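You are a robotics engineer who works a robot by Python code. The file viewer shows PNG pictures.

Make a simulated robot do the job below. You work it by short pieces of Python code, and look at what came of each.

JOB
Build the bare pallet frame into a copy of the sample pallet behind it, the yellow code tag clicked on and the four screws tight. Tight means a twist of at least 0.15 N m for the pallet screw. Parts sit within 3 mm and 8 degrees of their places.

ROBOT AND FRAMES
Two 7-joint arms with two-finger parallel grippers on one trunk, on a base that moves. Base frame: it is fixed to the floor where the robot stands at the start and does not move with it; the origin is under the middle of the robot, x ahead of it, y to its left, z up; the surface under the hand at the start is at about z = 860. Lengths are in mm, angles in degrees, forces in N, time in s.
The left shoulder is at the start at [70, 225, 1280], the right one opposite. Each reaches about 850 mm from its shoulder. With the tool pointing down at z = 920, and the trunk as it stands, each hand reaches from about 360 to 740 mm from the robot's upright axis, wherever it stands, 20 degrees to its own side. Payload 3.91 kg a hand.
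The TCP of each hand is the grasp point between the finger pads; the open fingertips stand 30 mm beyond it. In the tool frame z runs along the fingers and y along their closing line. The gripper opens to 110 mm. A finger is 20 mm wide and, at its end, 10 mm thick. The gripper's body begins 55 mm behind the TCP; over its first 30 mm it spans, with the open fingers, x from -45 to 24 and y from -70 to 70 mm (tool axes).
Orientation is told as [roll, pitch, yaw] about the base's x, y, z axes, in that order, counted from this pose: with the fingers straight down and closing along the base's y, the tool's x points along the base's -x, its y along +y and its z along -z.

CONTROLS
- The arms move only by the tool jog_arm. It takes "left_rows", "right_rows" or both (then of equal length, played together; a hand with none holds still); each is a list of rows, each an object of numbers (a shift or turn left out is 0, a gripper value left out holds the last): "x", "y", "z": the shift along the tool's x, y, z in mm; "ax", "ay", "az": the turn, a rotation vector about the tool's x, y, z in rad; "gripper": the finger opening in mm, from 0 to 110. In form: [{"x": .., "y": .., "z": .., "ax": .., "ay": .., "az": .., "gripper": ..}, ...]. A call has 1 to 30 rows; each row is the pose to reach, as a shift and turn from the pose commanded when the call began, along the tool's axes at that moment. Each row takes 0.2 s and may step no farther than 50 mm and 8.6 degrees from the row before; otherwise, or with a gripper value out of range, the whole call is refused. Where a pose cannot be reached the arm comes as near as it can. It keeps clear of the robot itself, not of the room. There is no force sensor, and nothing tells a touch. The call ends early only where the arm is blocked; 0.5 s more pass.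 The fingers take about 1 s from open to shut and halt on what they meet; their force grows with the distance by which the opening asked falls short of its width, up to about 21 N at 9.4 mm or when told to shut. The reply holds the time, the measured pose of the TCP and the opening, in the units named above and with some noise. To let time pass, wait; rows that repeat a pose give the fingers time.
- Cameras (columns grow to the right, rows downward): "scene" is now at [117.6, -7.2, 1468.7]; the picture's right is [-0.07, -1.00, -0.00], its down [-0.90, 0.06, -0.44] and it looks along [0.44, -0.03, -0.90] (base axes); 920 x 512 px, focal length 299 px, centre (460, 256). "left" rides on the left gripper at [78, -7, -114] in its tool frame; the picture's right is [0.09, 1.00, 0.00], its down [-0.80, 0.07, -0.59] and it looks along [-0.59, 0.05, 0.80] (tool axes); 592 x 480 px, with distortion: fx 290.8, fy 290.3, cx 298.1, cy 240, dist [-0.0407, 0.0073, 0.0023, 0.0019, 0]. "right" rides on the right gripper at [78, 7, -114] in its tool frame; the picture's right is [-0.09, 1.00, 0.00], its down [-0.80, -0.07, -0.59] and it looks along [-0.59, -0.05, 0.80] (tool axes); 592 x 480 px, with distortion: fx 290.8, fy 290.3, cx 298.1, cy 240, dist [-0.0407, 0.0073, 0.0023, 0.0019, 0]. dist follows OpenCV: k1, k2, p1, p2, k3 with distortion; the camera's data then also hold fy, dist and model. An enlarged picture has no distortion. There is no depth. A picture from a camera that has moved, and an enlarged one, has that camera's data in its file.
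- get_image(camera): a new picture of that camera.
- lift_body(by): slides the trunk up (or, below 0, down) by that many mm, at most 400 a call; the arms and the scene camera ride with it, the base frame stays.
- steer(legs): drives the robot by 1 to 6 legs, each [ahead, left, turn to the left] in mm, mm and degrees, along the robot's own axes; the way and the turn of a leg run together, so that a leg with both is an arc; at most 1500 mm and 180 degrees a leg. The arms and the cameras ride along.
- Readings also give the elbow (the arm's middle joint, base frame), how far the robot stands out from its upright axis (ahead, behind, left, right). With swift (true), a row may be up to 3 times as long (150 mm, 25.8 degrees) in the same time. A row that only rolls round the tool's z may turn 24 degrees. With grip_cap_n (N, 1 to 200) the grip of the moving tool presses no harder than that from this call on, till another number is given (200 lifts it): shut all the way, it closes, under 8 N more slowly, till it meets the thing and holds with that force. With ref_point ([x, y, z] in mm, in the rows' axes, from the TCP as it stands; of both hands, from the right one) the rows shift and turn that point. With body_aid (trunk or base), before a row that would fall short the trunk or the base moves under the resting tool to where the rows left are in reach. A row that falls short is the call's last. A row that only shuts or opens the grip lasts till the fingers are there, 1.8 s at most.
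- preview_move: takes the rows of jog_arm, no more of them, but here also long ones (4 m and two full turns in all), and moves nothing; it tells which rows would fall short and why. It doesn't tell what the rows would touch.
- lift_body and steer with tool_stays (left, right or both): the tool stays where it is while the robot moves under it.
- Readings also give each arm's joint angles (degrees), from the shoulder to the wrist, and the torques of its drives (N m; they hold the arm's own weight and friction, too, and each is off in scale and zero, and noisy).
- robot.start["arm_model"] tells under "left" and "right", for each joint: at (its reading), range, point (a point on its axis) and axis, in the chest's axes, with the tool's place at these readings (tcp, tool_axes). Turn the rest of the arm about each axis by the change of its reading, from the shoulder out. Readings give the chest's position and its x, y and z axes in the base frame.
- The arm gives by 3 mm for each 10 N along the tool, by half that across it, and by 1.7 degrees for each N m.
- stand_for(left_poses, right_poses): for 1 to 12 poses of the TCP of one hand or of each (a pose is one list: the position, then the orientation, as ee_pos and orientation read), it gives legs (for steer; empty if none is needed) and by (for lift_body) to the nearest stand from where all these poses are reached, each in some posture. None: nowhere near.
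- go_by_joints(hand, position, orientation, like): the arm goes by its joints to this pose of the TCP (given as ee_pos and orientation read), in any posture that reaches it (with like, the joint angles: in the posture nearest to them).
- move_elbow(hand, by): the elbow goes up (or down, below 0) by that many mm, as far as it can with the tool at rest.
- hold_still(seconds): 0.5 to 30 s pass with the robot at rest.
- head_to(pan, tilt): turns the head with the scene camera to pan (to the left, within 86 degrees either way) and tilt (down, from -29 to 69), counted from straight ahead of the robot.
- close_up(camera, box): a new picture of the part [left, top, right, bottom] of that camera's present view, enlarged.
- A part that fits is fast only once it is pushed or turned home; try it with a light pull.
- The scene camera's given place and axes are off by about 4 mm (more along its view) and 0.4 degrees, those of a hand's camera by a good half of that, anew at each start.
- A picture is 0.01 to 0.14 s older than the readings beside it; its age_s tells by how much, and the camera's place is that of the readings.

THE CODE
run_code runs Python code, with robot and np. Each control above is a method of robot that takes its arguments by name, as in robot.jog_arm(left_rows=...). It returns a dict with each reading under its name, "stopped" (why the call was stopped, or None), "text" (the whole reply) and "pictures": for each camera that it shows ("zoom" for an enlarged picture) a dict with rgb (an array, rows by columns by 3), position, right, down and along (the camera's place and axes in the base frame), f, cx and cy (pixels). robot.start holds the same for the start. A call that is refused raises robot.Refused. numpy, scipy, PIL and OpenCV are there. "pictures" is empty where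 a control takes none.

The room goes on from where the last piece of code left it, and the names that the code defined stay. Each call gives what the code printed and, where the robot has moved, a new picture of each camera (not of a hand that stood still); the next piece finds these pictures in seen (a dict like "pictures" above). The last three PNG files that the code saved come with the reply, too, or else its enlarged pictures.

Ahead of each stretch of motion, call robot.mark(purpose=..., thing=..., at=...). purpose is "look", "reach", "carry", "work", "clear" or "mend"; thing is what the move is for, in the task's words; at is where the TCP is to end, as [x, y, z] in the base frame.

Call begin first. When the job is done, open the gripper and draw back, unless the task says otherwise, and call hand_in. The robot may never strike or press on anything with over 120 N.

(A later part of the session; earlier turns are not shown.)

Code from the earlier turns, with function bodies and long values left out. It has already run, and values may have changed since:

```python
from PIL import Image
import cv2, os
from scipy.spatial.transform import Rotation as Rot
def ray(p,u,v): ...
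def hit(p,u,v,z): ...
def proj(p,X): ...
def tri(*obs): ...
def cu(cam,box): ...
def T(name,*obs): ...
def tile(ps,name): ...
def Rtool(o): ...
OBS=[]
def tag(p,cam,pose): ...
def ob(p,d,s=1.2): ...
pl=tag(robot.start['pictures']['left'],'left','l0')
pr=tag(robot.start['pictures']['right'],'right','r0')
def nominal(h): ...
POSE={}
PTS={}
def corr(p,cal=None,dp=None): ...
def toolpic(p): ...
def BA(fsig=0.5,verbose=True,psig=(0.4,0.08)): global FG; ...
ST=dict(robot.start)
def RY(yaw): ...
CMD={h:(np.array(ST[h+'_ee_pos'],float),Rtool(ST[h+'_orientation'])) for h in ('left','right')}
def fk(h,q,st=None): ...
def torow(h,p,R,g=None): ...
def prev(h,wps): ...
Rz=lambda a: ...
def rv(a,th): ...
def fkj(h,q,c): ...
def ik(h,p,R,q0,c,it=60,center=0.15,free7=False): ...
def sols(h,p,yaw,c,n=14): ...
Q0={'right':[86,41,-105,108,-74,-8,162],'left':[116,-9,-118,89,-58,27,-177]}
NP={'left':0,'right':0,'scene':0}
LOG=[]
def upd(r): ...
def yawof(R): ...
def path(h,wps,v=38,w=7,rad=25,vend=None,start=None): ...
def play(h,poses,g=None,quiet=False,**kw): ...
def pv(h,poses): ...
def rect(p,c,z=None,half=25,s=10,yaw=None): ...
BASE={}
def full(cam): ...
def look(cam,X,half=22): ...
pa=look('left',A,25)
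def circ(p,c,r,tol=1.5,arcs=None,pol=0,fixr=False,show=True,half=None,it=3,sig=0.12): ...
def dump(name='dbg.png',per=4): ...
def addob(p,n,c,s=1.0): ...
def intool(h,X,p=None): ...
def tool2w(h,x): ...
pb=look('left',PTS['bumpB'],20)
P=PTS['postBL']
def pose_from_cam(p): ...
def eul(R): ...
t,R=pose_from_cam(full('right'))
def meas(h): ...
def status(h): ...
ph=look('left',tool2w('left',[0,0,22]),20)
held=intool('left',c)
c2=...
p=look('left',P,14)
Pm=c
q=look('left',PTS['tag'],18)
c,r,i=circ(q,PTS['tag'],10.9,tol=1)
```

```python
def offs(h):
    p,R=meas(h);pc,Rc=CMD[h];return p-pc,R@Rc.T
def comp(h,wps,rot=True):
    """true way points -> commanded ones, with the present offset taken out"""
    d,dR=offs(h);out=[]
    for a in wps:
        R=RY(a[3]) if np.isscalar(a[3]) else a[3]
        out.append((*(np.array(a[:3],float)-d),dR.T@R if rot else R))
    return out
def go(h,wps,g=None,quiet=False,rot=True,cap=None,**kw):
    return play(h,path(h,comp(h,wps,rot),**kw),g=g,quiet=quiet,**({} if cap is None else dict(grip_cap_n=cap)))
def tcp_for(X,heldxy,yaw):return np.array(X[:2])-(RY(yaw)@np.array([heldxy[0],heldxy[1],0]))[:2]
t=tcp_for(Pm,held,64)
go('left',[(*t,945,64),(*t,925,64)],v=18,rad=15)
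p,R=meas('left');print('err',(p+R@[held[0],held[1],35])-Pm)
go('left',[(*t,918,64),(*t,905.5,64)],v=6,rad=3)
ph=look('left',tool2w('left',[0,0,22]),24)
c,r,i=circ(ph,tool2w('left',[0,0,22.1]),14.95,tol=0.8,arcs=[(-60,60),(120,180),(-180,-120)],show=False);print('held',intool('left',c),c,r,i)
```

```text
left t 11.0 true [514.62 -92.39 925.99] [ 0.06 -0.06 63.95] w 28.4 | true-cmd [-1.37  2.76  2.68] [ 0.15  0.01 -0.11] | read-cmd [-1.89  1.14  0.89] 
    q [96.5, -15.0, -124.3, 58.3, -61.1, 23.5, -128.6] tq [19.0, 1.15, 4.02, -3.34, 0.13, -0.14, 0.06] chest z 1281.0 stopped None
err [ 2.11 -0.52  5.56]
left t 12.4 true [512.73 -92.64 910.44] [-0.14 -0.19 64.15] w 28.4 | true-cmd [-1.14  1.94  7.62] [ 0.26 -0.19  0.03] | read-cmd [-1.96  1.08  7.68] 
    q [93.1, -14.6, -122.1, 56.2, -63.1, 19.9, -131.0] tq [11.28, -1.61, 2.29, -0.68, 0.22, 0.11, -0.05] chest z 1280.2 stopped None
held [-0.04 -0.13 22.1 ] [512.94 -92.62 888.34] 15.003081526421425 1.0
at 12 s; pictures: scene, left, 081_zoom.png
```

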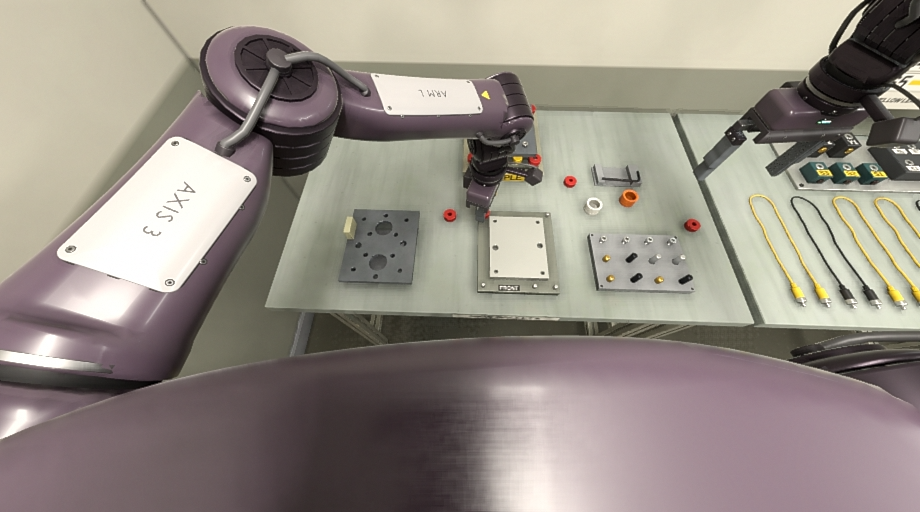

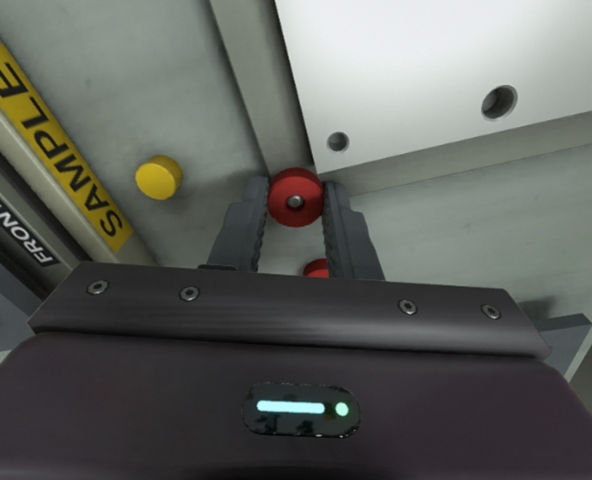

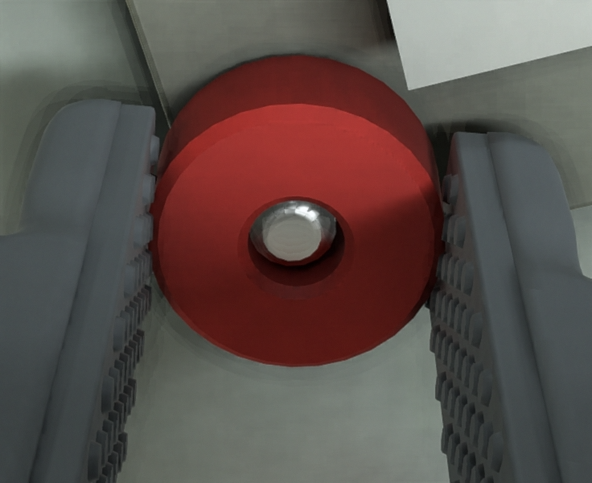

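```python
def release(h,w,thing,up,ease=None,n=2):
    """ease the pressure, open, and give the rows that start the retreat"""
    p,R=meas(h);pc,Rc=CMD[h]
    robot.mark(purpose='clear',thing=thing,at=[float(p[0]),float(p[1]),float(p[2]+up)])
    q=pc+[0,0,ease or 0]
    rows=([(q,Rc)] if ease else [])+[(q,Rc)]
    play(h,rows,g={len(rows)-1:w},quiet=True)
release('left',46,'red bumper',35,ease=5)
B=PTS['bumpB'];p,R=meas('left');print(p,ST['left_width'])
robot.mark(purpose='reach',thing='red bumper',at=[float(B[0]),float(B[1]),894])
go('left',[(p[0],p[1],945,64),(B[0],B[1],945,104),(B[0],B[1],895,104)],v=26,w=8,rad=20)
p,R=meas('left');print('err',p-B)
```

```text
[512.66 -91.14 910.7 ] 45.6
left t 16.8 true [520.18 -15.91 894.46] [  0.33   0.21 103.86] w 45.6 | true-cmd [-1.72  2.93  2.33] [-0.02  0.17 -0.12] | read-cmd [-0.41  0.94  1.28] 
    q [89.2, 0.6, -114.8, 66.0, -66.3, 9.2, -98.6] tq [18.98, -1.25, 4.58, -1.68, 0.16, 0.01, -0.04] chest z 1280.0 stopped None
err [-0.52 -0.5  20.88]
at 17 s; pictures: scene, left
```

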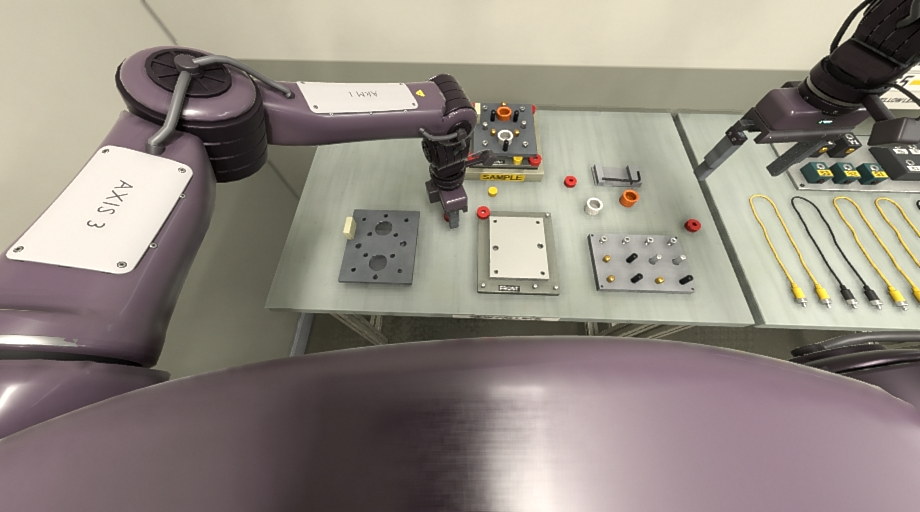

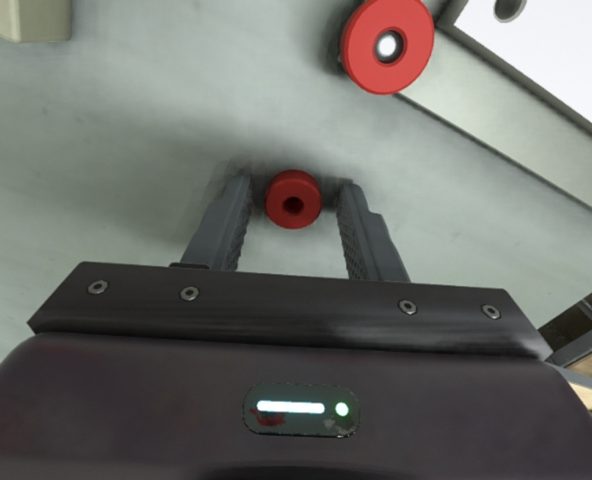

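```python
def grip(h,g=0,cap=None):
    return play(h,[CMD[h]],g=g,quiet=True,**({} if cap is None else dict(grip_cap_n=cap)))
def held_circ(h,zt,r0,arcs=[(-60,60),(120,180),(-180,-120)],tol=1.2,xy=(0,0),half=None,**kw):
    X=tool2w(h,[xy[0],xy[1],zt]);p=look(h,X,half or r0+8);c,r,i=circ(p,X,r0,tol=tol,arcs=arcs,**kw);x=intool(h,c);print('held',x,'r %.2f inl %.2f'%(r,i));return x
grip('left');print(ST['left_width'])
p,R=meas('left');zt=p[2]-873.5
held=held_circ('left',zt,15)
P=PTS['postFL'];t=tcp_for(P,held,104)
robot.mark(purpose='carry',thing='red bumper',at=[float(t[0]),float(t[1]),909])
go('left',[(p[0],p[1],950,104),(*t,966,104)],v=36)
held=held_circ('left',zt,15,xy=held[:2])
q=look('left',P,14);c,r,i=circ(q,P,2.3,tol=0.9,half=8);print('post',c-P,r,i)
dump()
```

```text
28.2
held [-0.42 -0.1  19.93] r 14.84 inl 0.96
left t 20.1 true [335.51 -75.38 965.78] [ -0.03   0.23 103.85] w 28.2 | true-cmd [-2.22  2.43  1.08] [ 0.02  0.15 -0.18] | read-cmd [-2.03  1.41  0.6 ] 
    q [101.3, -2.1, -108.1, 104.3, -69.0, 6.1, -60.4] tq [14.98, 1.43, 5.92, -1.13, 0.0, -0.05, -0.04] chest z 1276.9 stopped None
held [-0.33 -0.16 19.93] r 14.85 inl 0.82
post [0.29 0.42 0.  ] 2.950760869336736 0.975
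at 20 s; pictures: scene, left, dbg.png
```

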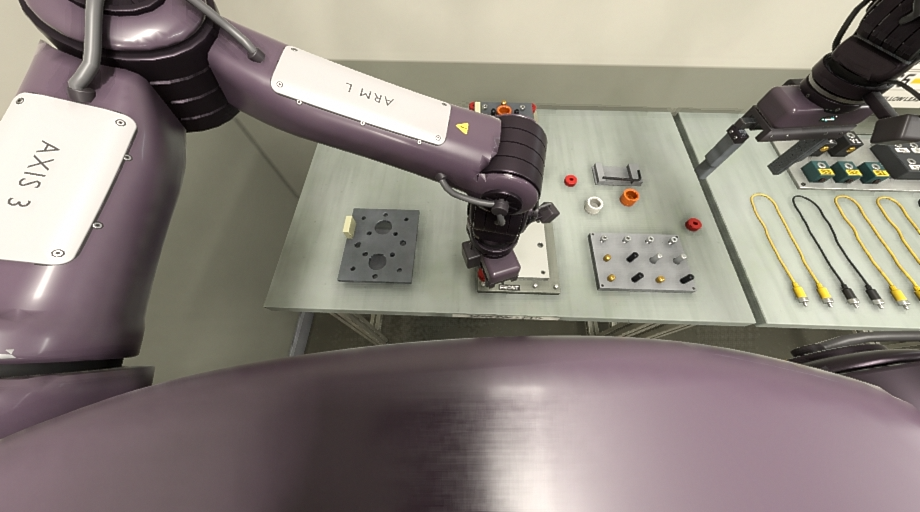

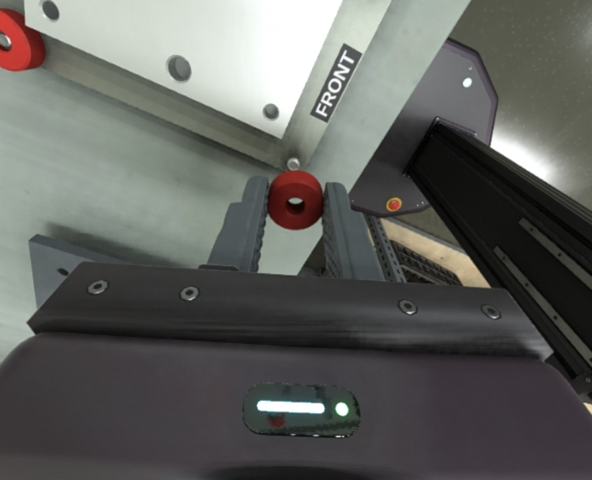

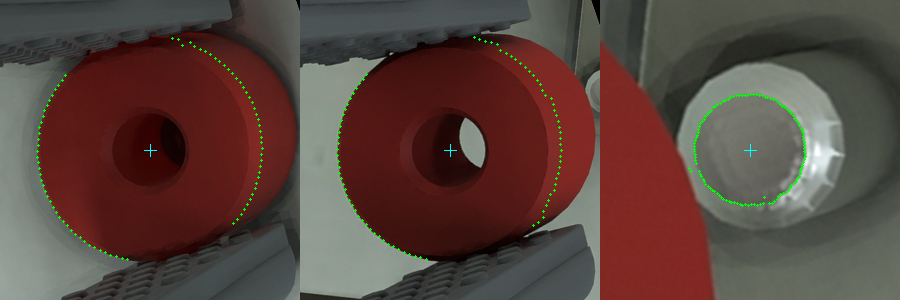

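```python
Pm=c.copy();addob(q,'postFL',c,2.5)
for n,r0 in (('fFL',4.05),('fML',6.2),('fBL',4.05)):
    q=look('left',PTS[n],14);c,r,i=circ(q,PTS[n],r0,tol=0.45);print(n,c-PTS[n],r,i)
    if i>0.85:addob(q,n,c,1.5)
t=tcp_for(Pm,held,104)
go('left',[(*t,945,104),(*t,924,104)],v=18,rad=15)
p,R=meas('left');print('err',(p+R@[held[0],held[1],zt+13.4])-Pm)
go('left',[(*t,917,104),(*t,904,104)],v=6,rad=3)
x=held_circ('left',zt,15,xy=held[:2],half=24);print(tool2w('left',x))
dump()
```

```text
fFL [0.34 0.33 0.  ] 4.0290400830063104 0.875
fML [0.3  0.22 0.  ] 6.193698525157343 0.9583333333333334
fBL [-0.17  0.38  0.  ] 4.025297477557846 1.0
left t 21.3 true [337.1  -72.77 924.34] [  0.03  -0.03 104.44] w 28.2 | true-cmd [-1.49  2.85  1.42] [0.04 0.18 0.26] | read-cmd [-2.2   1.02  0.58] 
    q [96.8, -3.5, -112.8, 101.0, -65.8, 2.0, -62.0] tq [14.85, 0.44, 5.5, -0.61, 0.07, -0.15, 0.0] chest z 1277.2 stopped None
err [0.7  0.43 5.2 ]
left t 22.8 true [336.15 -73.89 909.87] [ -0.04   0.02 103.9 ] w 28.2 | true-cmd [-1.72  2.16  7.29] [0.03 0.14 0.16] | read-cmd [-2.37  0.74  5.92] 
    q [95.2, -4.3, -114.4, 99.5, -64.6, 0.9, -63.3] tq [9.12, -1.32, 2.17, -0.84, 0.4, -0.26, -0.04] chest z 1277.8 stopped None
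held [-0.39 -0.16 19.93] r 14.83 inl 0.99
[336.23 -73.47 889.94]
at 23 s; pictures: scene, left, dbg.png
```

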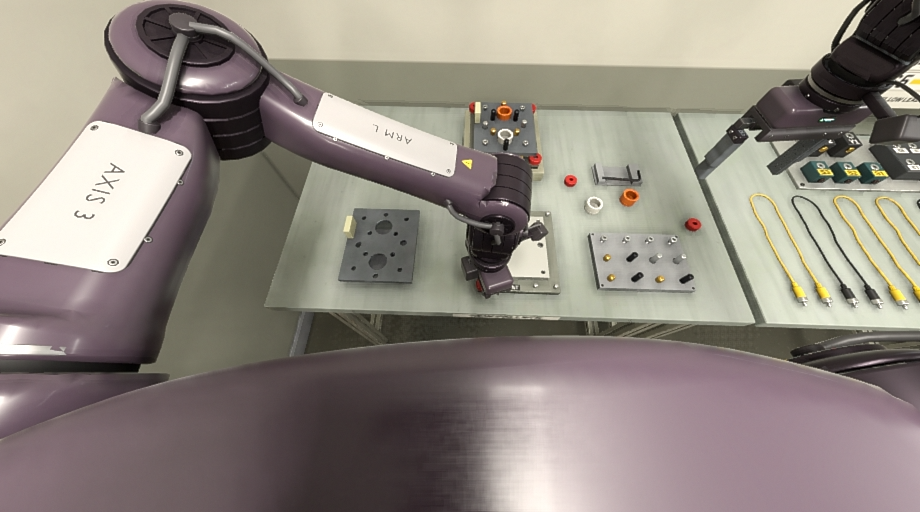

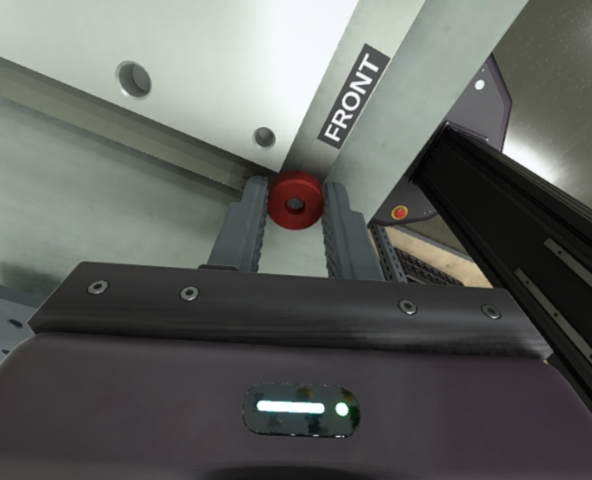

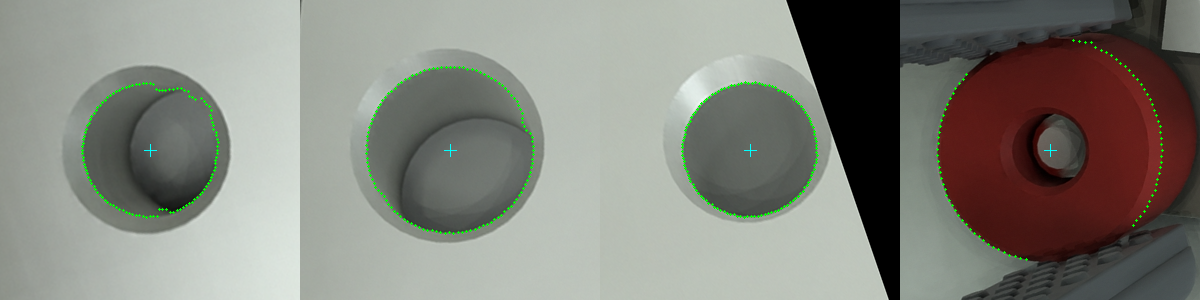

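```python
release('left',46,'red bumper',35,ease=5)
p,R=meas('left');G=(PTS['P0bushB']+PTS['P0bushF'])/2
robot.mark(purpose='reach',thing='plate',at=[float(G[0]),float(G[1]),985])
ps=path('left',comp('left',[(p[0],p[1],975,104),(G[0],G[1],985,83.8)]),v=38,rad=35)
play('left',ps,g={3:74})
BA()
# right arm: joint path to the tag
tg=PTS['tag'];c1=np.array(ST['chest position'])
for yaw in (24,54):
    q1,e,m,el=ik('right',np.array([tg[0],tg[1],975]),RY(yaw),Q0['right'],c1,center=1);print(yaw,q1,e,m,el)
    q0=np.array(ST['right_joint angles'])
    for u in np.linspace(0,1,9):
        x,R,J,Pj=fkj('right',q0+u*(q1-q0),c1);print('  ',np.round(x),np.round(R[:,2],2),np.round(Pj[3]))
```

```text
left t 26.2 true [440.82 139.3  984.76] [-0.09  0.24 83.49] w 74.6 | true-cmd [-2.13  4.02  0.61] [-0.08  0.23 -0.09] | read-cmd [-1.75  2.03  0.65] 
    q [110.8, 33.5, -121.7, 110.5, -65.0, 9.2, -112.3] tq [16.79, -1.39, 5.63, -2.04, -0.04, -0.01, -0.05] chest z 1281.1 stopped None
cost 39.46743399008837 469 FG [ 0.86 30.15  9.72]
scene [ 2.83 -1.62  6.74 -0.02  0.26  0.39  0.35]
left [ 1.52  1.17  6.1  -0.08 -0.   -0.02  0.14]
right [-1.3   2.08  0.94 -0.2   0.06 -0.15 -0.4 ]
  big s0 white [2.13 3.35]
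24 [  93.47   18.21 -106.12   64.64  -77.78    9.59  112.97] 4.756278119371981e-13 6.216228844153505 [ 361.6  -299.48 1295.12]
   [ 413. -469. 1124.] [ 0.01  0.   -1.  ] [ 123. -475. 1440.]
   [ 394. -505. 1081.] [ 0.07  0.15 -0.99] [  87. -507. 1382.]
   [ 391. -494. 1018.] [ 0.1   0.32 -0.94] [  81. -523. 1314.]
   [ 410. -440.  959.] [ 0.09  0.46 -0.89] [ 106. -521. 1250.]
   [ 442. -359.  919.] [ 0.02  0.55 -0.84] [ 155. -502. 1205.]
   [ 476. -272.  904.] [-0.08  0.55 -0.83] [ 219. -468. 1186.]
   [ 506. -196.  910.] [-0.15  0.46 -0.88] [ 283. -420. 1198.]
   [ 539. -147.  931.] [-0.14  0.26 -0.96] [ 334. -363. 1238.]
   [ 582. -125.  975.] [ 0.  0. -1.] [ 362. -299. 1295.]
54 [  94.78   17.92 -108.62   65.28  -76.25   11.46   83.97] 2.088689981101753e-13 7.752141128949887 [ 361.6  -298.23 1300.97]
   [ 413. -469. 1124.] [ 0.01  0.   -1.  ] [ 123. -475. 1440.]
   [ 393. -504. 1080.] [ 0.07  0.16 -0.98] [  87. -507. 1382.]
   [ 391. -491. 1017.] [ 0.1   0.33 -0.94] [  81. -523. 1313.]
   [ 411. -436.  958.] [ 0.08  0.47 -0.88] [ 106. -521. 1250.]
   [ 442. -353.  919.] [ 0.01  0.56 -0.83] [ 157. -502. 1205.]
   [ 475. -265.  905.] [-0.09  0.56 -0.82] [ 221. -467. 1187.]
   [ 505. -190.  910.] [-0.16  0.46 -0.87] [ 285. -419. 1201.]
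   [ 537. -143.  931.] [-0.14  0.27 -0.95] [ 335. -362. 1242.]
   [ 582. -125.  975.] [-0.  0. -1.] [ 362. -298. 1301.]
at 26 s; pictures: scene, left
```

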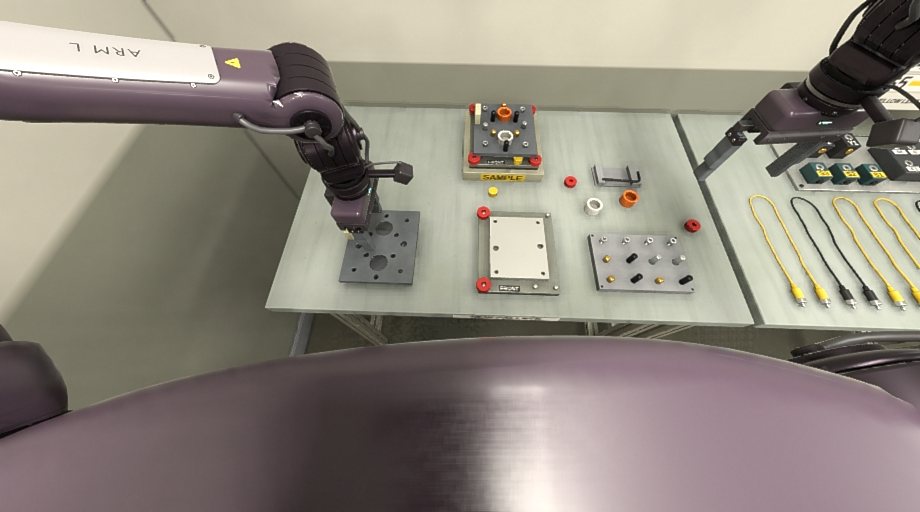

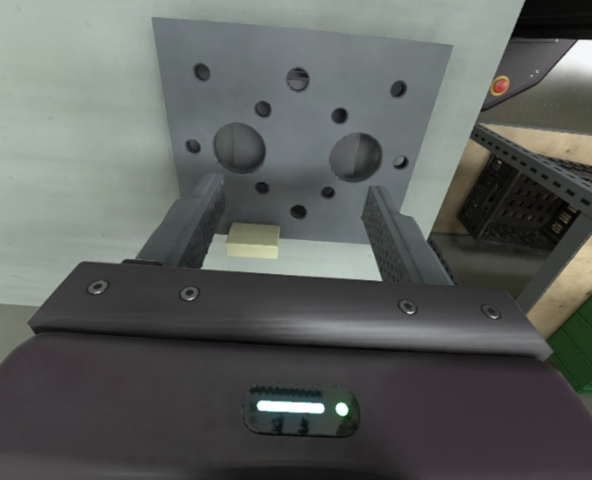

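```python
for n,r0 in (('sBR',4.45),('sFR',4.45),('dR',7),('pBR',4.8),('pFR',4.8),('pBL',4.8),('pFL',4.8),('dL',7),('bc',4.8),('fc',4.8),('bushB',18.5),('bushF',18.5)):
    n='P0'+n;q=look('left',PTS[n],r0+8);c,r,i=circ(q,PTS[n],r0,tol=1.0);print(n,c-PTS[n],round(r,2),round(i,2))
    if i>0.85:addob(q,n,c,1.5)
dump()
FLG=tag(cu('left',[205,200,305,280]),'left','l%d'%NP['left']);Image.fromarray(FLG['rgb']).save('flag.png')
```

```text
P0sBR [-1.17  0.99  0.  ] 4.72 0.56
P0sFR [-0.49  0.8   0.  ] 4.8 0.62
P0dR [-1.09  0.71  0.  ] 6.31 0.68
P0pBR [-0.87  0.98  0.  ] 5.12 0.57
P0pFR [-0.03 -0.    0.  ] 4.22 0.63
P0pBL [-1.35  0.87  0.  ] 4.8 0.99
P0pFL [-0.75  0.78  0.  ] 4.8 1.0
P0dL [-0.92  0.52  0.  ] 6.38 0.97
P0bc [-1.29  0.69  0.  ] 4.99 0.53
P0fc [-0.53  0.88  0.  ] 4.84 0.84
P0bushB [-0.88  0.69  0.  ] 18.62 0.47
P0bushF [-0.31  0.93  0.  ] 18.62 0.61
at 26 s; pictures: dbg.png, flag.png
```

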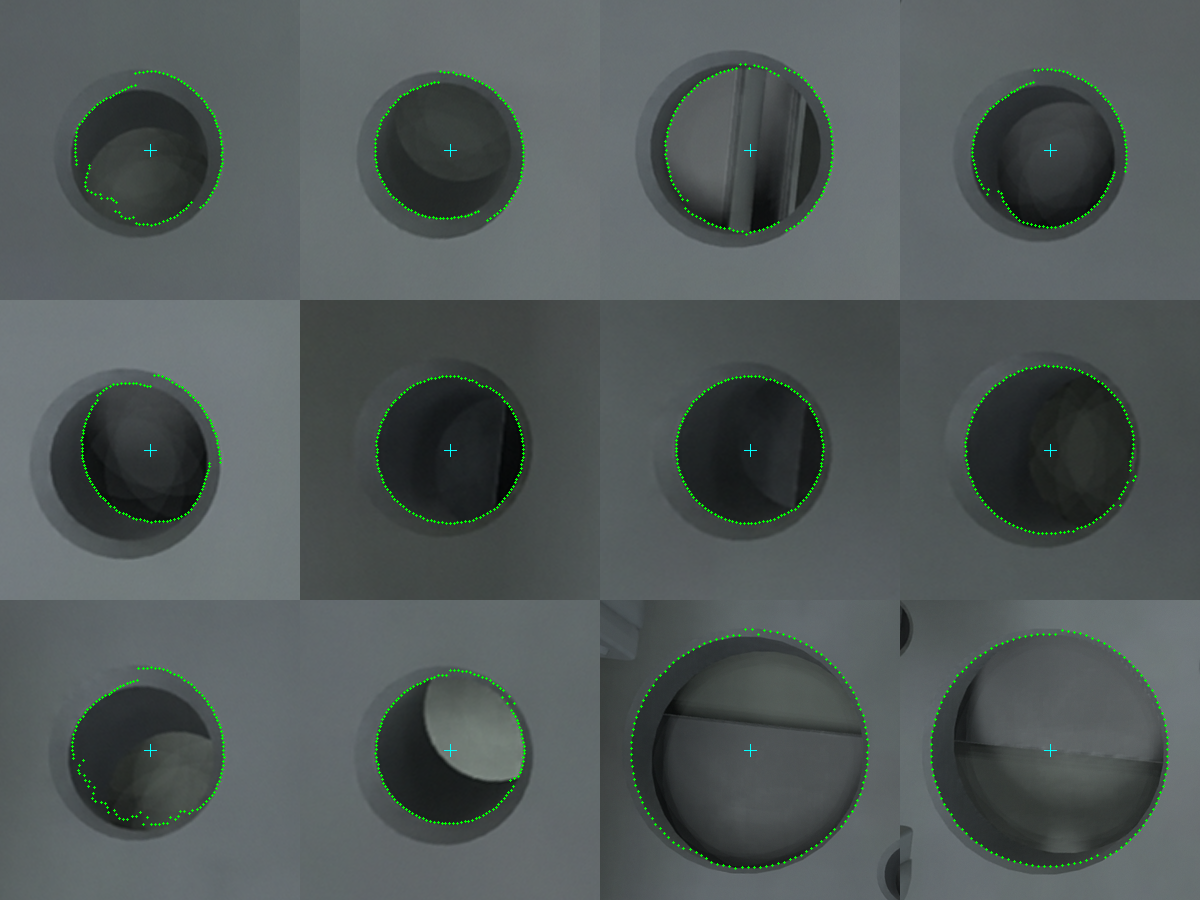

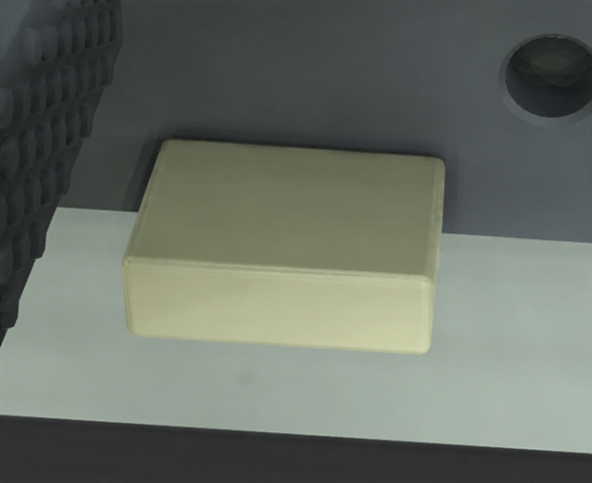

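```python
from scipy.signal import fftconvolve
def find(p,c,r,search=2.5,arcs=None,pol=0,tol=0.3,**kw):
    """coarse search for a circle of known radius, then the fine fit"""
    c=np.array(c,float);s=12.;half=r+search+2;im=rect(p,c,half=half,s=s).astype(np.float32);n=im.shape[0]
    valid=cv2.erode((im.sum(2)>0).astype(np.uint8),np.ones((9,9),np.uint8))
    L=cv2.GaussianBlur(np.log(im+20),(0,0),1.6);gx=cv2.Sobel(L,cv2.CV_32F,1,0)*valid[...,None];gy=cv2.Sobel(L,cv2.CV_32F,0,1)*valid[...,None]
    q=corr(p);d=c[:2]-q['position'][:2];a0=np.arctan2(d[1],d[0]);an=np.arange(-180,180,5.)
    if arcs is not None:an=an[np.any([(an>=a)&(an<=b) for a,b in arcs],0)]
    m=int(search*s);S=np.zeros((2*m+1,2*m+1));c0=(n-1)/2
    for a in np.radians(an)+a0:
        du,dv=-np.sin(a),-np.cos(a);u=int(round(c0+du*r*s));v=int(round(c0+dv*r*s))
        g=gx[v-m:v+m+1,u-m:u+m+1]*du+gy[v-m:v+m+1,u-m:u+m+1]*dv
        S+=np.sqrt(np.linalg.norm(g,axis=2) if pol==0 else np.maximum(pol*g.mean(2),0))
    iv,iu=np.unravel_index(cv2.GaussianBlur(S,(0,0),1).argmax(),S.shape)
    return circ(p,c+[-(iv-m)/s,-(iu-m)/s,0],r,tol=tol,arcs=arcs,pol=pol,**kw)
OBS[:]=[o for o in OBS if o[0]['pose']!='l%d'%NP['left']]
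RP=dict(sBR=4.45,sFR=4.45,sBL=4.45,sFL=4.45,dR=6.38,dL=6.38,pBR=4.8,pFR=4.8,pBL=4.8,pFL=4.8,bc=4.8,fc=4.8,bushB=18.3,bushF=18.3)
for n in 'sBR sFR dR pBR pFR pBL pFL dL bc fc bushB bushF'.split():
    r0=RP[n];n='P0'+n;q=look('left',PTS[n],r0+8);c,r,i=find(q,PTS[n],r0);print(n,c-PTS[n],round(r,2),round(i,2))
    if i>0.8:addob(q,n,c,1.5)
dump()
BA(psig=(0.9,0.12));print(POSE)
pc=np.mean([PTS['P0'+n] for n in ('sBL','sBR','sFL','sFR')],0);v=PTS['P0sBL']+PTS['P0sBR']-PTS['P0sFL']-PTS['P0sFR'];py=np.degrees(np.arctan2(v[1],v[0]));print(pc,py)
for n in PTS:
    if n.startswith('P0'):print(n,Rz(py).T@(PTS[n]-pc))
for uv in ((163,140),(445,157)):print('flag foot',Rz(py).T@(hit(corr(FLG),*uv,pc[2]+1)-pc))
for z in (25,28,31):print(z,[Rz(py).T@(hit(corr(FLG),*uv,pc[2]+1+z)-pc) for uv in ((123,258),(436,277),(128,336),(431,354))])
```

```text
P0sBR [-1.72  1.68  0.  ] 4.43 1.0
P0sFR [-0.54  1.27  0.  ] 4.43 1.0
P0dR [-1.01  1.79  0.  ] 6.39 0.88
P0pBR [-1.34  1.44  0.  ] 4.81 0.97
P0pFR [-0.76  1.3   0.  ] 4.82 0.97
P0pBL [-1.35  0.87  0.  ] 4.8 1.0
P0pFL [-0.74  0.78  0.  ] 4.81 1.0
P0dL [-0.92  0.52  0.  ] 6.38 0.98
P0bc [-1.86  1.29  0.  ] 4.8 0.93
P0fc [-0.54  0.88  0.  ] 4.83 0.98
P0bushB [-1.26  1.12  0.  ] 18.24 0.96
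P0bushF [-0.37  1.34  0.  ] 18.28 0.92
cost 42.225012854580314 499 FG [ 0.9  30.15  9.73]
scene [ 2.57 -1.11  6.28 -0.02  0.23  0.33  0.29]
left [ 1.53  1.26  6.05 -0.05 -0.   -0.05  0.11]
right [-1.24  2.13  0.82 -0.18  0.04 -0.16 -0.41]
  big s0 white [2.13 3.33]
{'l0': array([-0.19,  0.43,  0.04,  0.03, -0.02,  0.03]), 'r0': array([-0.09, -0.13, -0.13,  0.  , -0.02,  0.03]), 's0': array([ 0.12, -0.22, -0.04, -0.01,  0.  , -0.04]), 'l1': array([ 0.17,  0.44, -0.14,  0.  , -0.02, -0.03]), 'l3': array([-0.24,  0.33, -0.52, -0.  , -0.01,  0.01]), 'l5': array([ 0.22,  0.18, -0.41,  0.01,  0.04, -0.02]), 'l11': array([-0.49, -0.12,  0.08, -0.01,  0.01,  0.01]), 'l15': array([ 0.51, -1.  ,  1.3 , -0.02, -0.04, -0.01])}
[442.51 138.01 891.51] -6.150803754632432
P0bc [73.07 -0.12 -0.03]
P0bushB [40.   -0.12 -0.  ]
P0bushF [-44.16  -0.23  -0.01]
P0cBL [87.56 75.49  0.01]
P0cBR [ 87.19 -74.81   0.01]
P0cFL [-87.84  75.38  -0.01]
P0cFR [-87.78 -75.86  -0.  ]
P0dL [-6.13 47.93 -0.  ]
P0dR [  2.07 -48.27  -0.  ]
P0fc [-77.12  -0.24   0.01]
P0pBL [23.45 28.51  0.02]
P0pBR [ 23.57 -28.79   0.03]
P0pFL [-27.63  28.41  -0.01]
P0pFR [-27.51 -28.82   0.01]
P0sBL [62.32 48.17 -0.  ]
P0sBR [ 62.12 -48.17  -0.01]
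P0sFL [-62.37  48.31   0.01]
P0sFR [-62.07 -48.31   0.01]
flag foot [47.79 62.02  1.  ]
flag foot [ 7.95 61.58  1.  ]
25 [array([48.46, 64.26, 26.  ]), array([ 7.7 , 63.97, 26.  ]), array([48.65, 77.42, 26.  ]), array([ 7.83, 77.16, 26.  ])]
28 [array([47.7 , 61.96, 29.  ]), array([ 7.63, 61.67, 29.  ]), array([47.89, 74.9 , 29.  ]), array([ 7.75, 74.64, 29.  ])]
31 [array([46.94, 59.66, 32.  ]), array([ 7.55, 59.37, 32.  ]), array([47.12, 72.37, 32.  ]), array([ 7.68, 72.12, 32.  ])]
at 26 s; pictures: dbg.png
```

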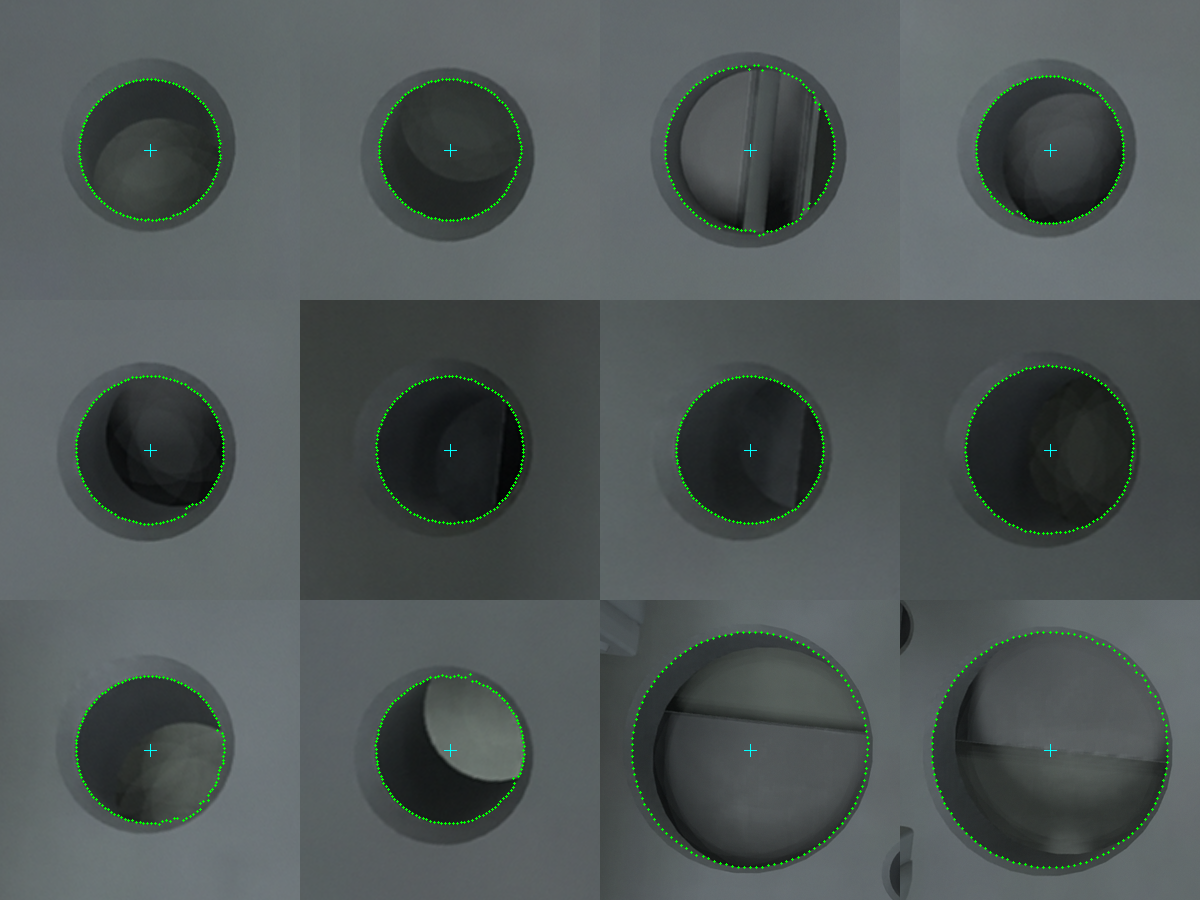

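```python
c1=np.array(ST['chest position']);q0=np.array(ST['right_joint angles'])
for nm,p,yaw in (('C',(600,-323,1020),104),('C',(590,-330,1060),104),('D',(452,-576,1020),64),('D',(452,-576,1060),64),('C2',(560,-380,1050),90)):
    q1,e,m,el=ik('right',np.array(p,float),RY(yaw),Q0['right'],c1,center=1);print(nm,p,q1,round(e,1),round(m),el)
    X=[fkj('right',q0+u*(q1-q0),c1) for u in np.linspace(0,1,11)]
    print('    z',[int(x[0][2]) for x in X],'tilt',[int(np.degrees(np.arccos(min(1,-x[1][2,2])))) for x in X], 'y',[int(x[0][1]) for x in X])
for nm,p,yaw in (('T',(326,-179,905),-6),('T',(326,-179,960),-6),('T',(326,-179,905),174),('tag',(582,-125,895),54),('FR',(320,-221,908),64),('FRh',(320,-221,966),64),('BR',(497,-240,908),104),('D',(452,-576,894),64),('C',(600,-323,894),104)):
    q1,e,m,el=ik('right',np.array(p,float),RY(yaw),Q0['right'],c1,center=1,free7=True);print(nm,p,yaw,q1,round(e,1),round(m),el)
```

```text
C (600, -323, 1020) [  98.03   36.62 -106.96   58.4   -83.13   12.01    7.53] 0.0 1 [ 321.3  -387.55 1312.59]
    z [1124, 1104, 1068, 1024, 983, 951, 932, 929, 941, 970, 1020] tilt [0, 6, 12, 18, 23, 26, 27, 25, 20, 11, 0] y [-468, -510, -527, -521, -494, -454, -410, -369, -338, -323, -322]
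C (590, -330, 1060) [ 105.71   38.48 -112.56   63.14  -84.     16.79    9.03] 2.6 0 [ 309.87 -396.11 1342.47]
    z [1124, 1105, 1071, 1030, 993, 966, 954, 956, 972, 1005, 1060] tilt [0, 6, 13, 19, 25, 28, 29, 27, 21, 12, 0] y [-468, -508, -522, -512, -482, -441, -396, -358, -331, -321, -329]
D (452, -576, 1020) [ 101.32   73.24 -105.9    64.97  -84.      5.16   17.41] 17.3 0 [ 174.72 -505.76 1298.14]
    z [1124, 1123, 1110, 1086, 1057, 1028, 1005, 990, 986, 996, 1020] tilt [0, 3, 6, 9, 11, 12, 13, 12, 10, 6, 2] y [-468, -519, -556, -578, -587, -586, -579, -570, -565, -566, -578]
D (452, -576, 1060) [ 116.72   71.61 -119.92   65.53  -84.      9.32   17.82] 32.3 0 [ 174.41 -503.19 1323.97]
    z [1124, 1124, 1109, 1083, 1053, 1026, 1006, 998, 1004, 1024, 1062] tilt [0, 4, 7, 11, 13, 15, 16, 15, 12, 8, 5] y [-468, -521, -556, -574, -578, -572, -561, -552, -549, -558, -579]
C2 (560, -380, 1050) [ 105.83   48.21 -111.8    69.33  -84.     13.45   19.73] 3.6 0 [ 278.37 -435.23 1334.28]
    z [1124, 1109, 1080, 1043, 1008, 981, 967, 965, 977, 1004, 1050] tilt [0, 5, 11, 16, 21, 24, 25, 23, 18, 10, 0] y [-468, -508, -526, -522, -500, -467, -431, -399, -376, -369, -379]
T (326, -179, 905) -6 [  81.2    51.87 -106.04  125.83  -74.11  -17.49  168.24] 0.0 10 [ 268.11 -448.25 1246.97]
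T (326, -179, 960) -6 [  91.44   53.   -105.4   131.8   -78.63   -8.57  173.81] 0.0 5 [ 266.85 -452.04 1282.73]
T (326, -179, 905) 174 [  82.89   51.54 -107.98  125.96  -73.05  -17.03  -11.47] 0.0 11 [ 270.11 -447.21 1252.02]
tag (582, -125, 895) 54 [  85.41   15.45 -109.21   58.47  -70.2     6.89   80.94] 0.0 14 [ 363.67 -285.78 1252.92]
FR (320, -221, 908) 64 [  78.02   62.16 -102.38  127.95  -74.88  -18.18   89.95] 0.0 9 [ 224.03 -480.29 1246.14]
FRh (320, -221, 966) 64 [  88.17   63.86 -100.72  134.1   -81.56   -8.94   95.65] 0.0 2 [ 220.49 -484.73 1274.52]
BR (497, -240, 908) 104 [  87.4    44.63 -107.35   90.09  -70.88   -1.66   31.44] 0.0 13 [ 297.32 -421.24 1266.89]
D (452, -576, 894) 64 [ 77.12  69.09 -98.4   59.07 -70.22   6.45  17.42] 0.0 14 [ 192.66 -497.33 1252.12]
C (600, -323, 894) 104 [  84.48   32.63 -109.23   50.71  -69.75   10.31    6.68] 0.0 14 [ 331.94 -369.95 1251.29]
at 26 s; pictures: none, as the robot has not moved
```

```python
D=PTS['bumpD'];c2=c1+[0,0,60]
q1,e,m,el=ik('right',np.array([D[0],D[1],1020.]),RY(104),Q0['right'],c2,center=1);print(q1,e,m)
X=[fkj('right',q0+u*(q1-q0),c2) for u in np.linspace(0,1,11)];print([np.round(x[0]).tolist() for x in X])
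print(ik('left',np.array([414.5,-156.5,922.]),RY(84),Q0['left'],c2,center=1),ik('left',np.array([414.5,-156.5,965.]),RY(84),Q0['left'],c2,center=1))
robot.mark(purpose='reach',thing='red bumper',at=[float(D[0]),float(D[1]),894])
pL=meas('left')[0]
r=robot.lift_body(by=60);upd(r);print(r['stopped'],r['chest position'],r['left_ee_pos'])
CMD['left']=(CMD['left'][0]+[0,0,60],CMD['left'][1])
r=robot.go_by_joints(hand='right',position=[float(D[0]),float(D[1]),1020.],orientation=[0,0,104],like=[float(a) for a in q1]);upd(r)
CMD['right']=(np.array([D[0],D[1],1020.]),RY(104));status('right');status('left')
pic=full('right');Image.fromarray(pic['rgb']).save('r.png')
```

```text
[ 84.66  72.71 -95.04  63.19 -80.43   3.22 -23.18] 1.3598016932576876e-13 3.570711748354583
[[413.0, -469.0, 1184.0], [400.0, -518.0, 1180.0], [384.0, -555.0, 1164.0], [371.0, -579.0, 1139.0], [364.0, -592.0, 1108.0], [365.0, -594.0, 1076.0], [372.0, -589.0, 1047.0], [386.0, -581.0, 1025.0], [405.0, -574.0, 1012.0], [427.0, -572.0, 1009.0], [452.0, -576.0, 1020.0]]
(array([  80.46,  -21.29, -113.43,   56.41,  -68.64,    3.49, -105.84]), np.float64(1.082637453813925e-12), np.float64(1.7106913083923772), array([ 338.75,   99.8 , 1289.16])) (array([  89.81,  -20.71, -115.13,   63.8 ,  -67.29,   10.82,  -99.32]), np.float64(3.749512505203716e-13), np.float64(2.288767538228374), array([ 345.01,  102.89, 1332.87]))
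None [4.3, -2.0, 1339.8] [442.5, 138.0, 1044.0]
right t 32.0 true [ 450.02 -576.49 1020.08] [  0.13  -0.44 103.73] w 110.0 | true-cmd [-1.55 -0.53  0.08] [ 0.39  0.23 -0.27] | read-cmd [-0.37 -0.14 -0.6 ] 
    q [83.5, 73.9, -91.5, 64.7, -82.1, 1.7, -22.8] tq [12.1, 2.49, 6.62, 0.03, -0.01, 0.04, 0.02] chest z 1338.5 stopped None
left t 32.0 true [ 442.01  137.55 1045.44] [-0.18  0.25 83.47] w 74.6 | true-cmd [-0.94  2.28  1.28] [-0.1   0.15 -0.11] | read-cmd [-0.85  2.23  1.65] 
    q [111.9, 33.4, -122.5, 110.9, -64.5, 9.8, -111.9] tq [15.78, -1.09, 5.32, -1.75, 0.1, -0.09, 0.02] chest z 1338.5 stopped None
at 32 s; pictures: scene, right, left, r.png
```

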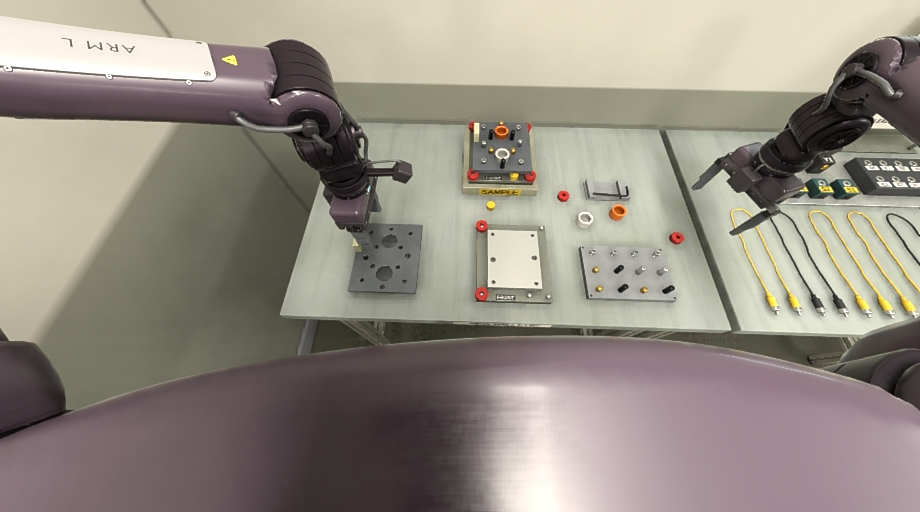

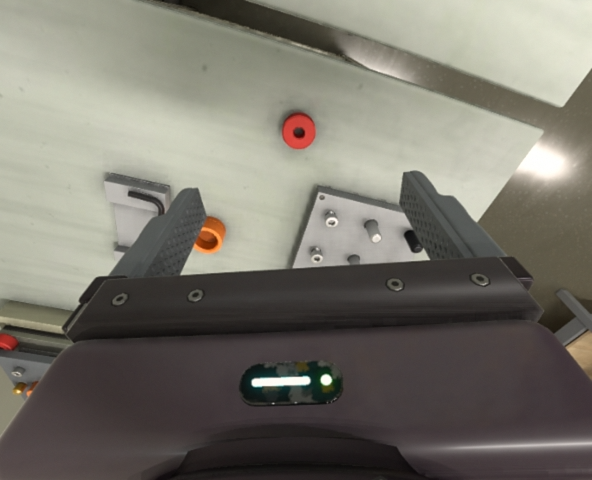

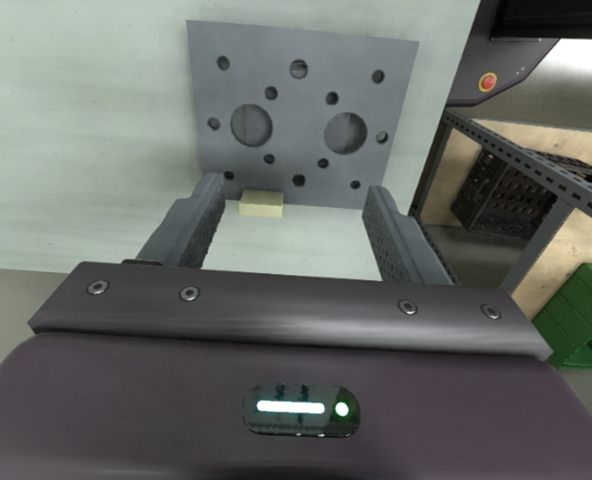

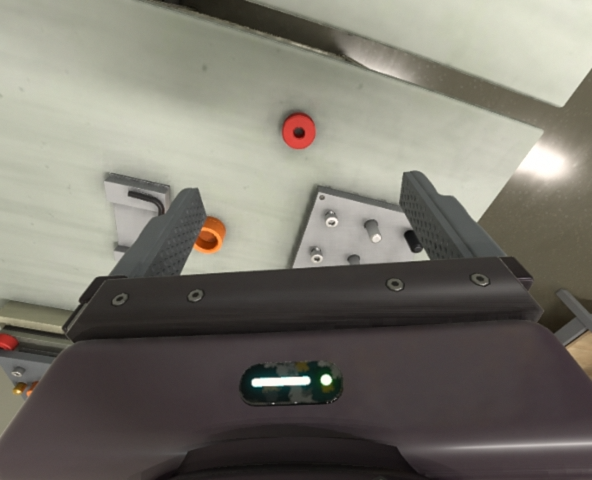

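```python
h='right'
q=look(h,D,22);c,r,i=find(q,D,4.87);print('D',c-D,r,i);addob(q,'bumpD',c,1.5);Dm=c.copy()
q=look(h,PTS['rc2'],10);c,r,i=find(q,PTS['rc2'],2.7,tol=0.5);print('rc2',c-PTS['rc2'],r,i)
if i>0.8:addob(q,'rc2',c,2)
q=look(h,PTS['s4'],14);Image.fromarray(q['rgb']).save('s4.png')
go(h,[(Dm[0],Dm[1],950,104),(Dm[0],Dm[1],895,104)],g=46,v=24)
p,R=meas(h);print('err',p-Dm)
grip(h);print(ST['right_width'])
p,R=meas(h);zt=p[2]-873.3
held=held_circ(h,zt,15)
P=PTS['postBR'];t=tcp_for(P,held,104)
robot.mark(purpose='carry',thing='red bumper',at=[float(t[0]),float(t[1]),909])
go(h,[(p[0],p[1],975,104),(*t,968,104)],v=40,rad=35)
held=held_circ(h,zt,15,xy=held[:2])
q=look(h,P,14);c,r,i=find(q,P,2.3,half=8);print('post',c-P,r,i)
dump()
```

```text
D [-1.27 -0.4   0.  ] 4.84145897765663 1.0
rc2 [-1.39 -0.15  0.  ] 2.963650754442301 1.0
right t 34.0 true [ 451.19 -573.84  894.71] [  0.02   0.14 104.18] w 46.4 | true-cmd [-0.65  1.98 -0.21] [ 0.25  0.22 -0.08] | read-cmd [ 0.05  1.92 -0.72] 
    q [67.3, 66.0, -94.1, 55.4, -63.9, 5.8, -23.0] tq [13.84, 6.67, 5.16, -0.8, -0.1, -0.04, 0.02] chest z 1338.5 stopped None
err [ 0.9   2.52 21.72]
28.8
held [ 1.14 -0.15 21.82] r 14.12 inl 0.84
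right t 38.9 true [ 497.18 -238.61  967.43] [ -0.15   0.07 104.12] w 28.8 | true-cmd [ 0.01  2.49 -0.37] [0.36 0.18 0.12] | read-cmd [-0.57  0.49 -0.8 ] 
    q [84.5, 46.0, -101.8, 91.1, -74.2, -4.5, 30.8] tq [17.49, 1.42, 7.33, 0.62, -0.15, -0.03, 0.05] chest z 1338.7 stopped None
held [ 1.1  -0.16 21.82] r 14.12 inl 0.89
post [-2.03  1.25  0.  ] 2.317635173253451 0.5083333333333333
at 39 s; pictures: scene, right, s4.png, dbg.png
```

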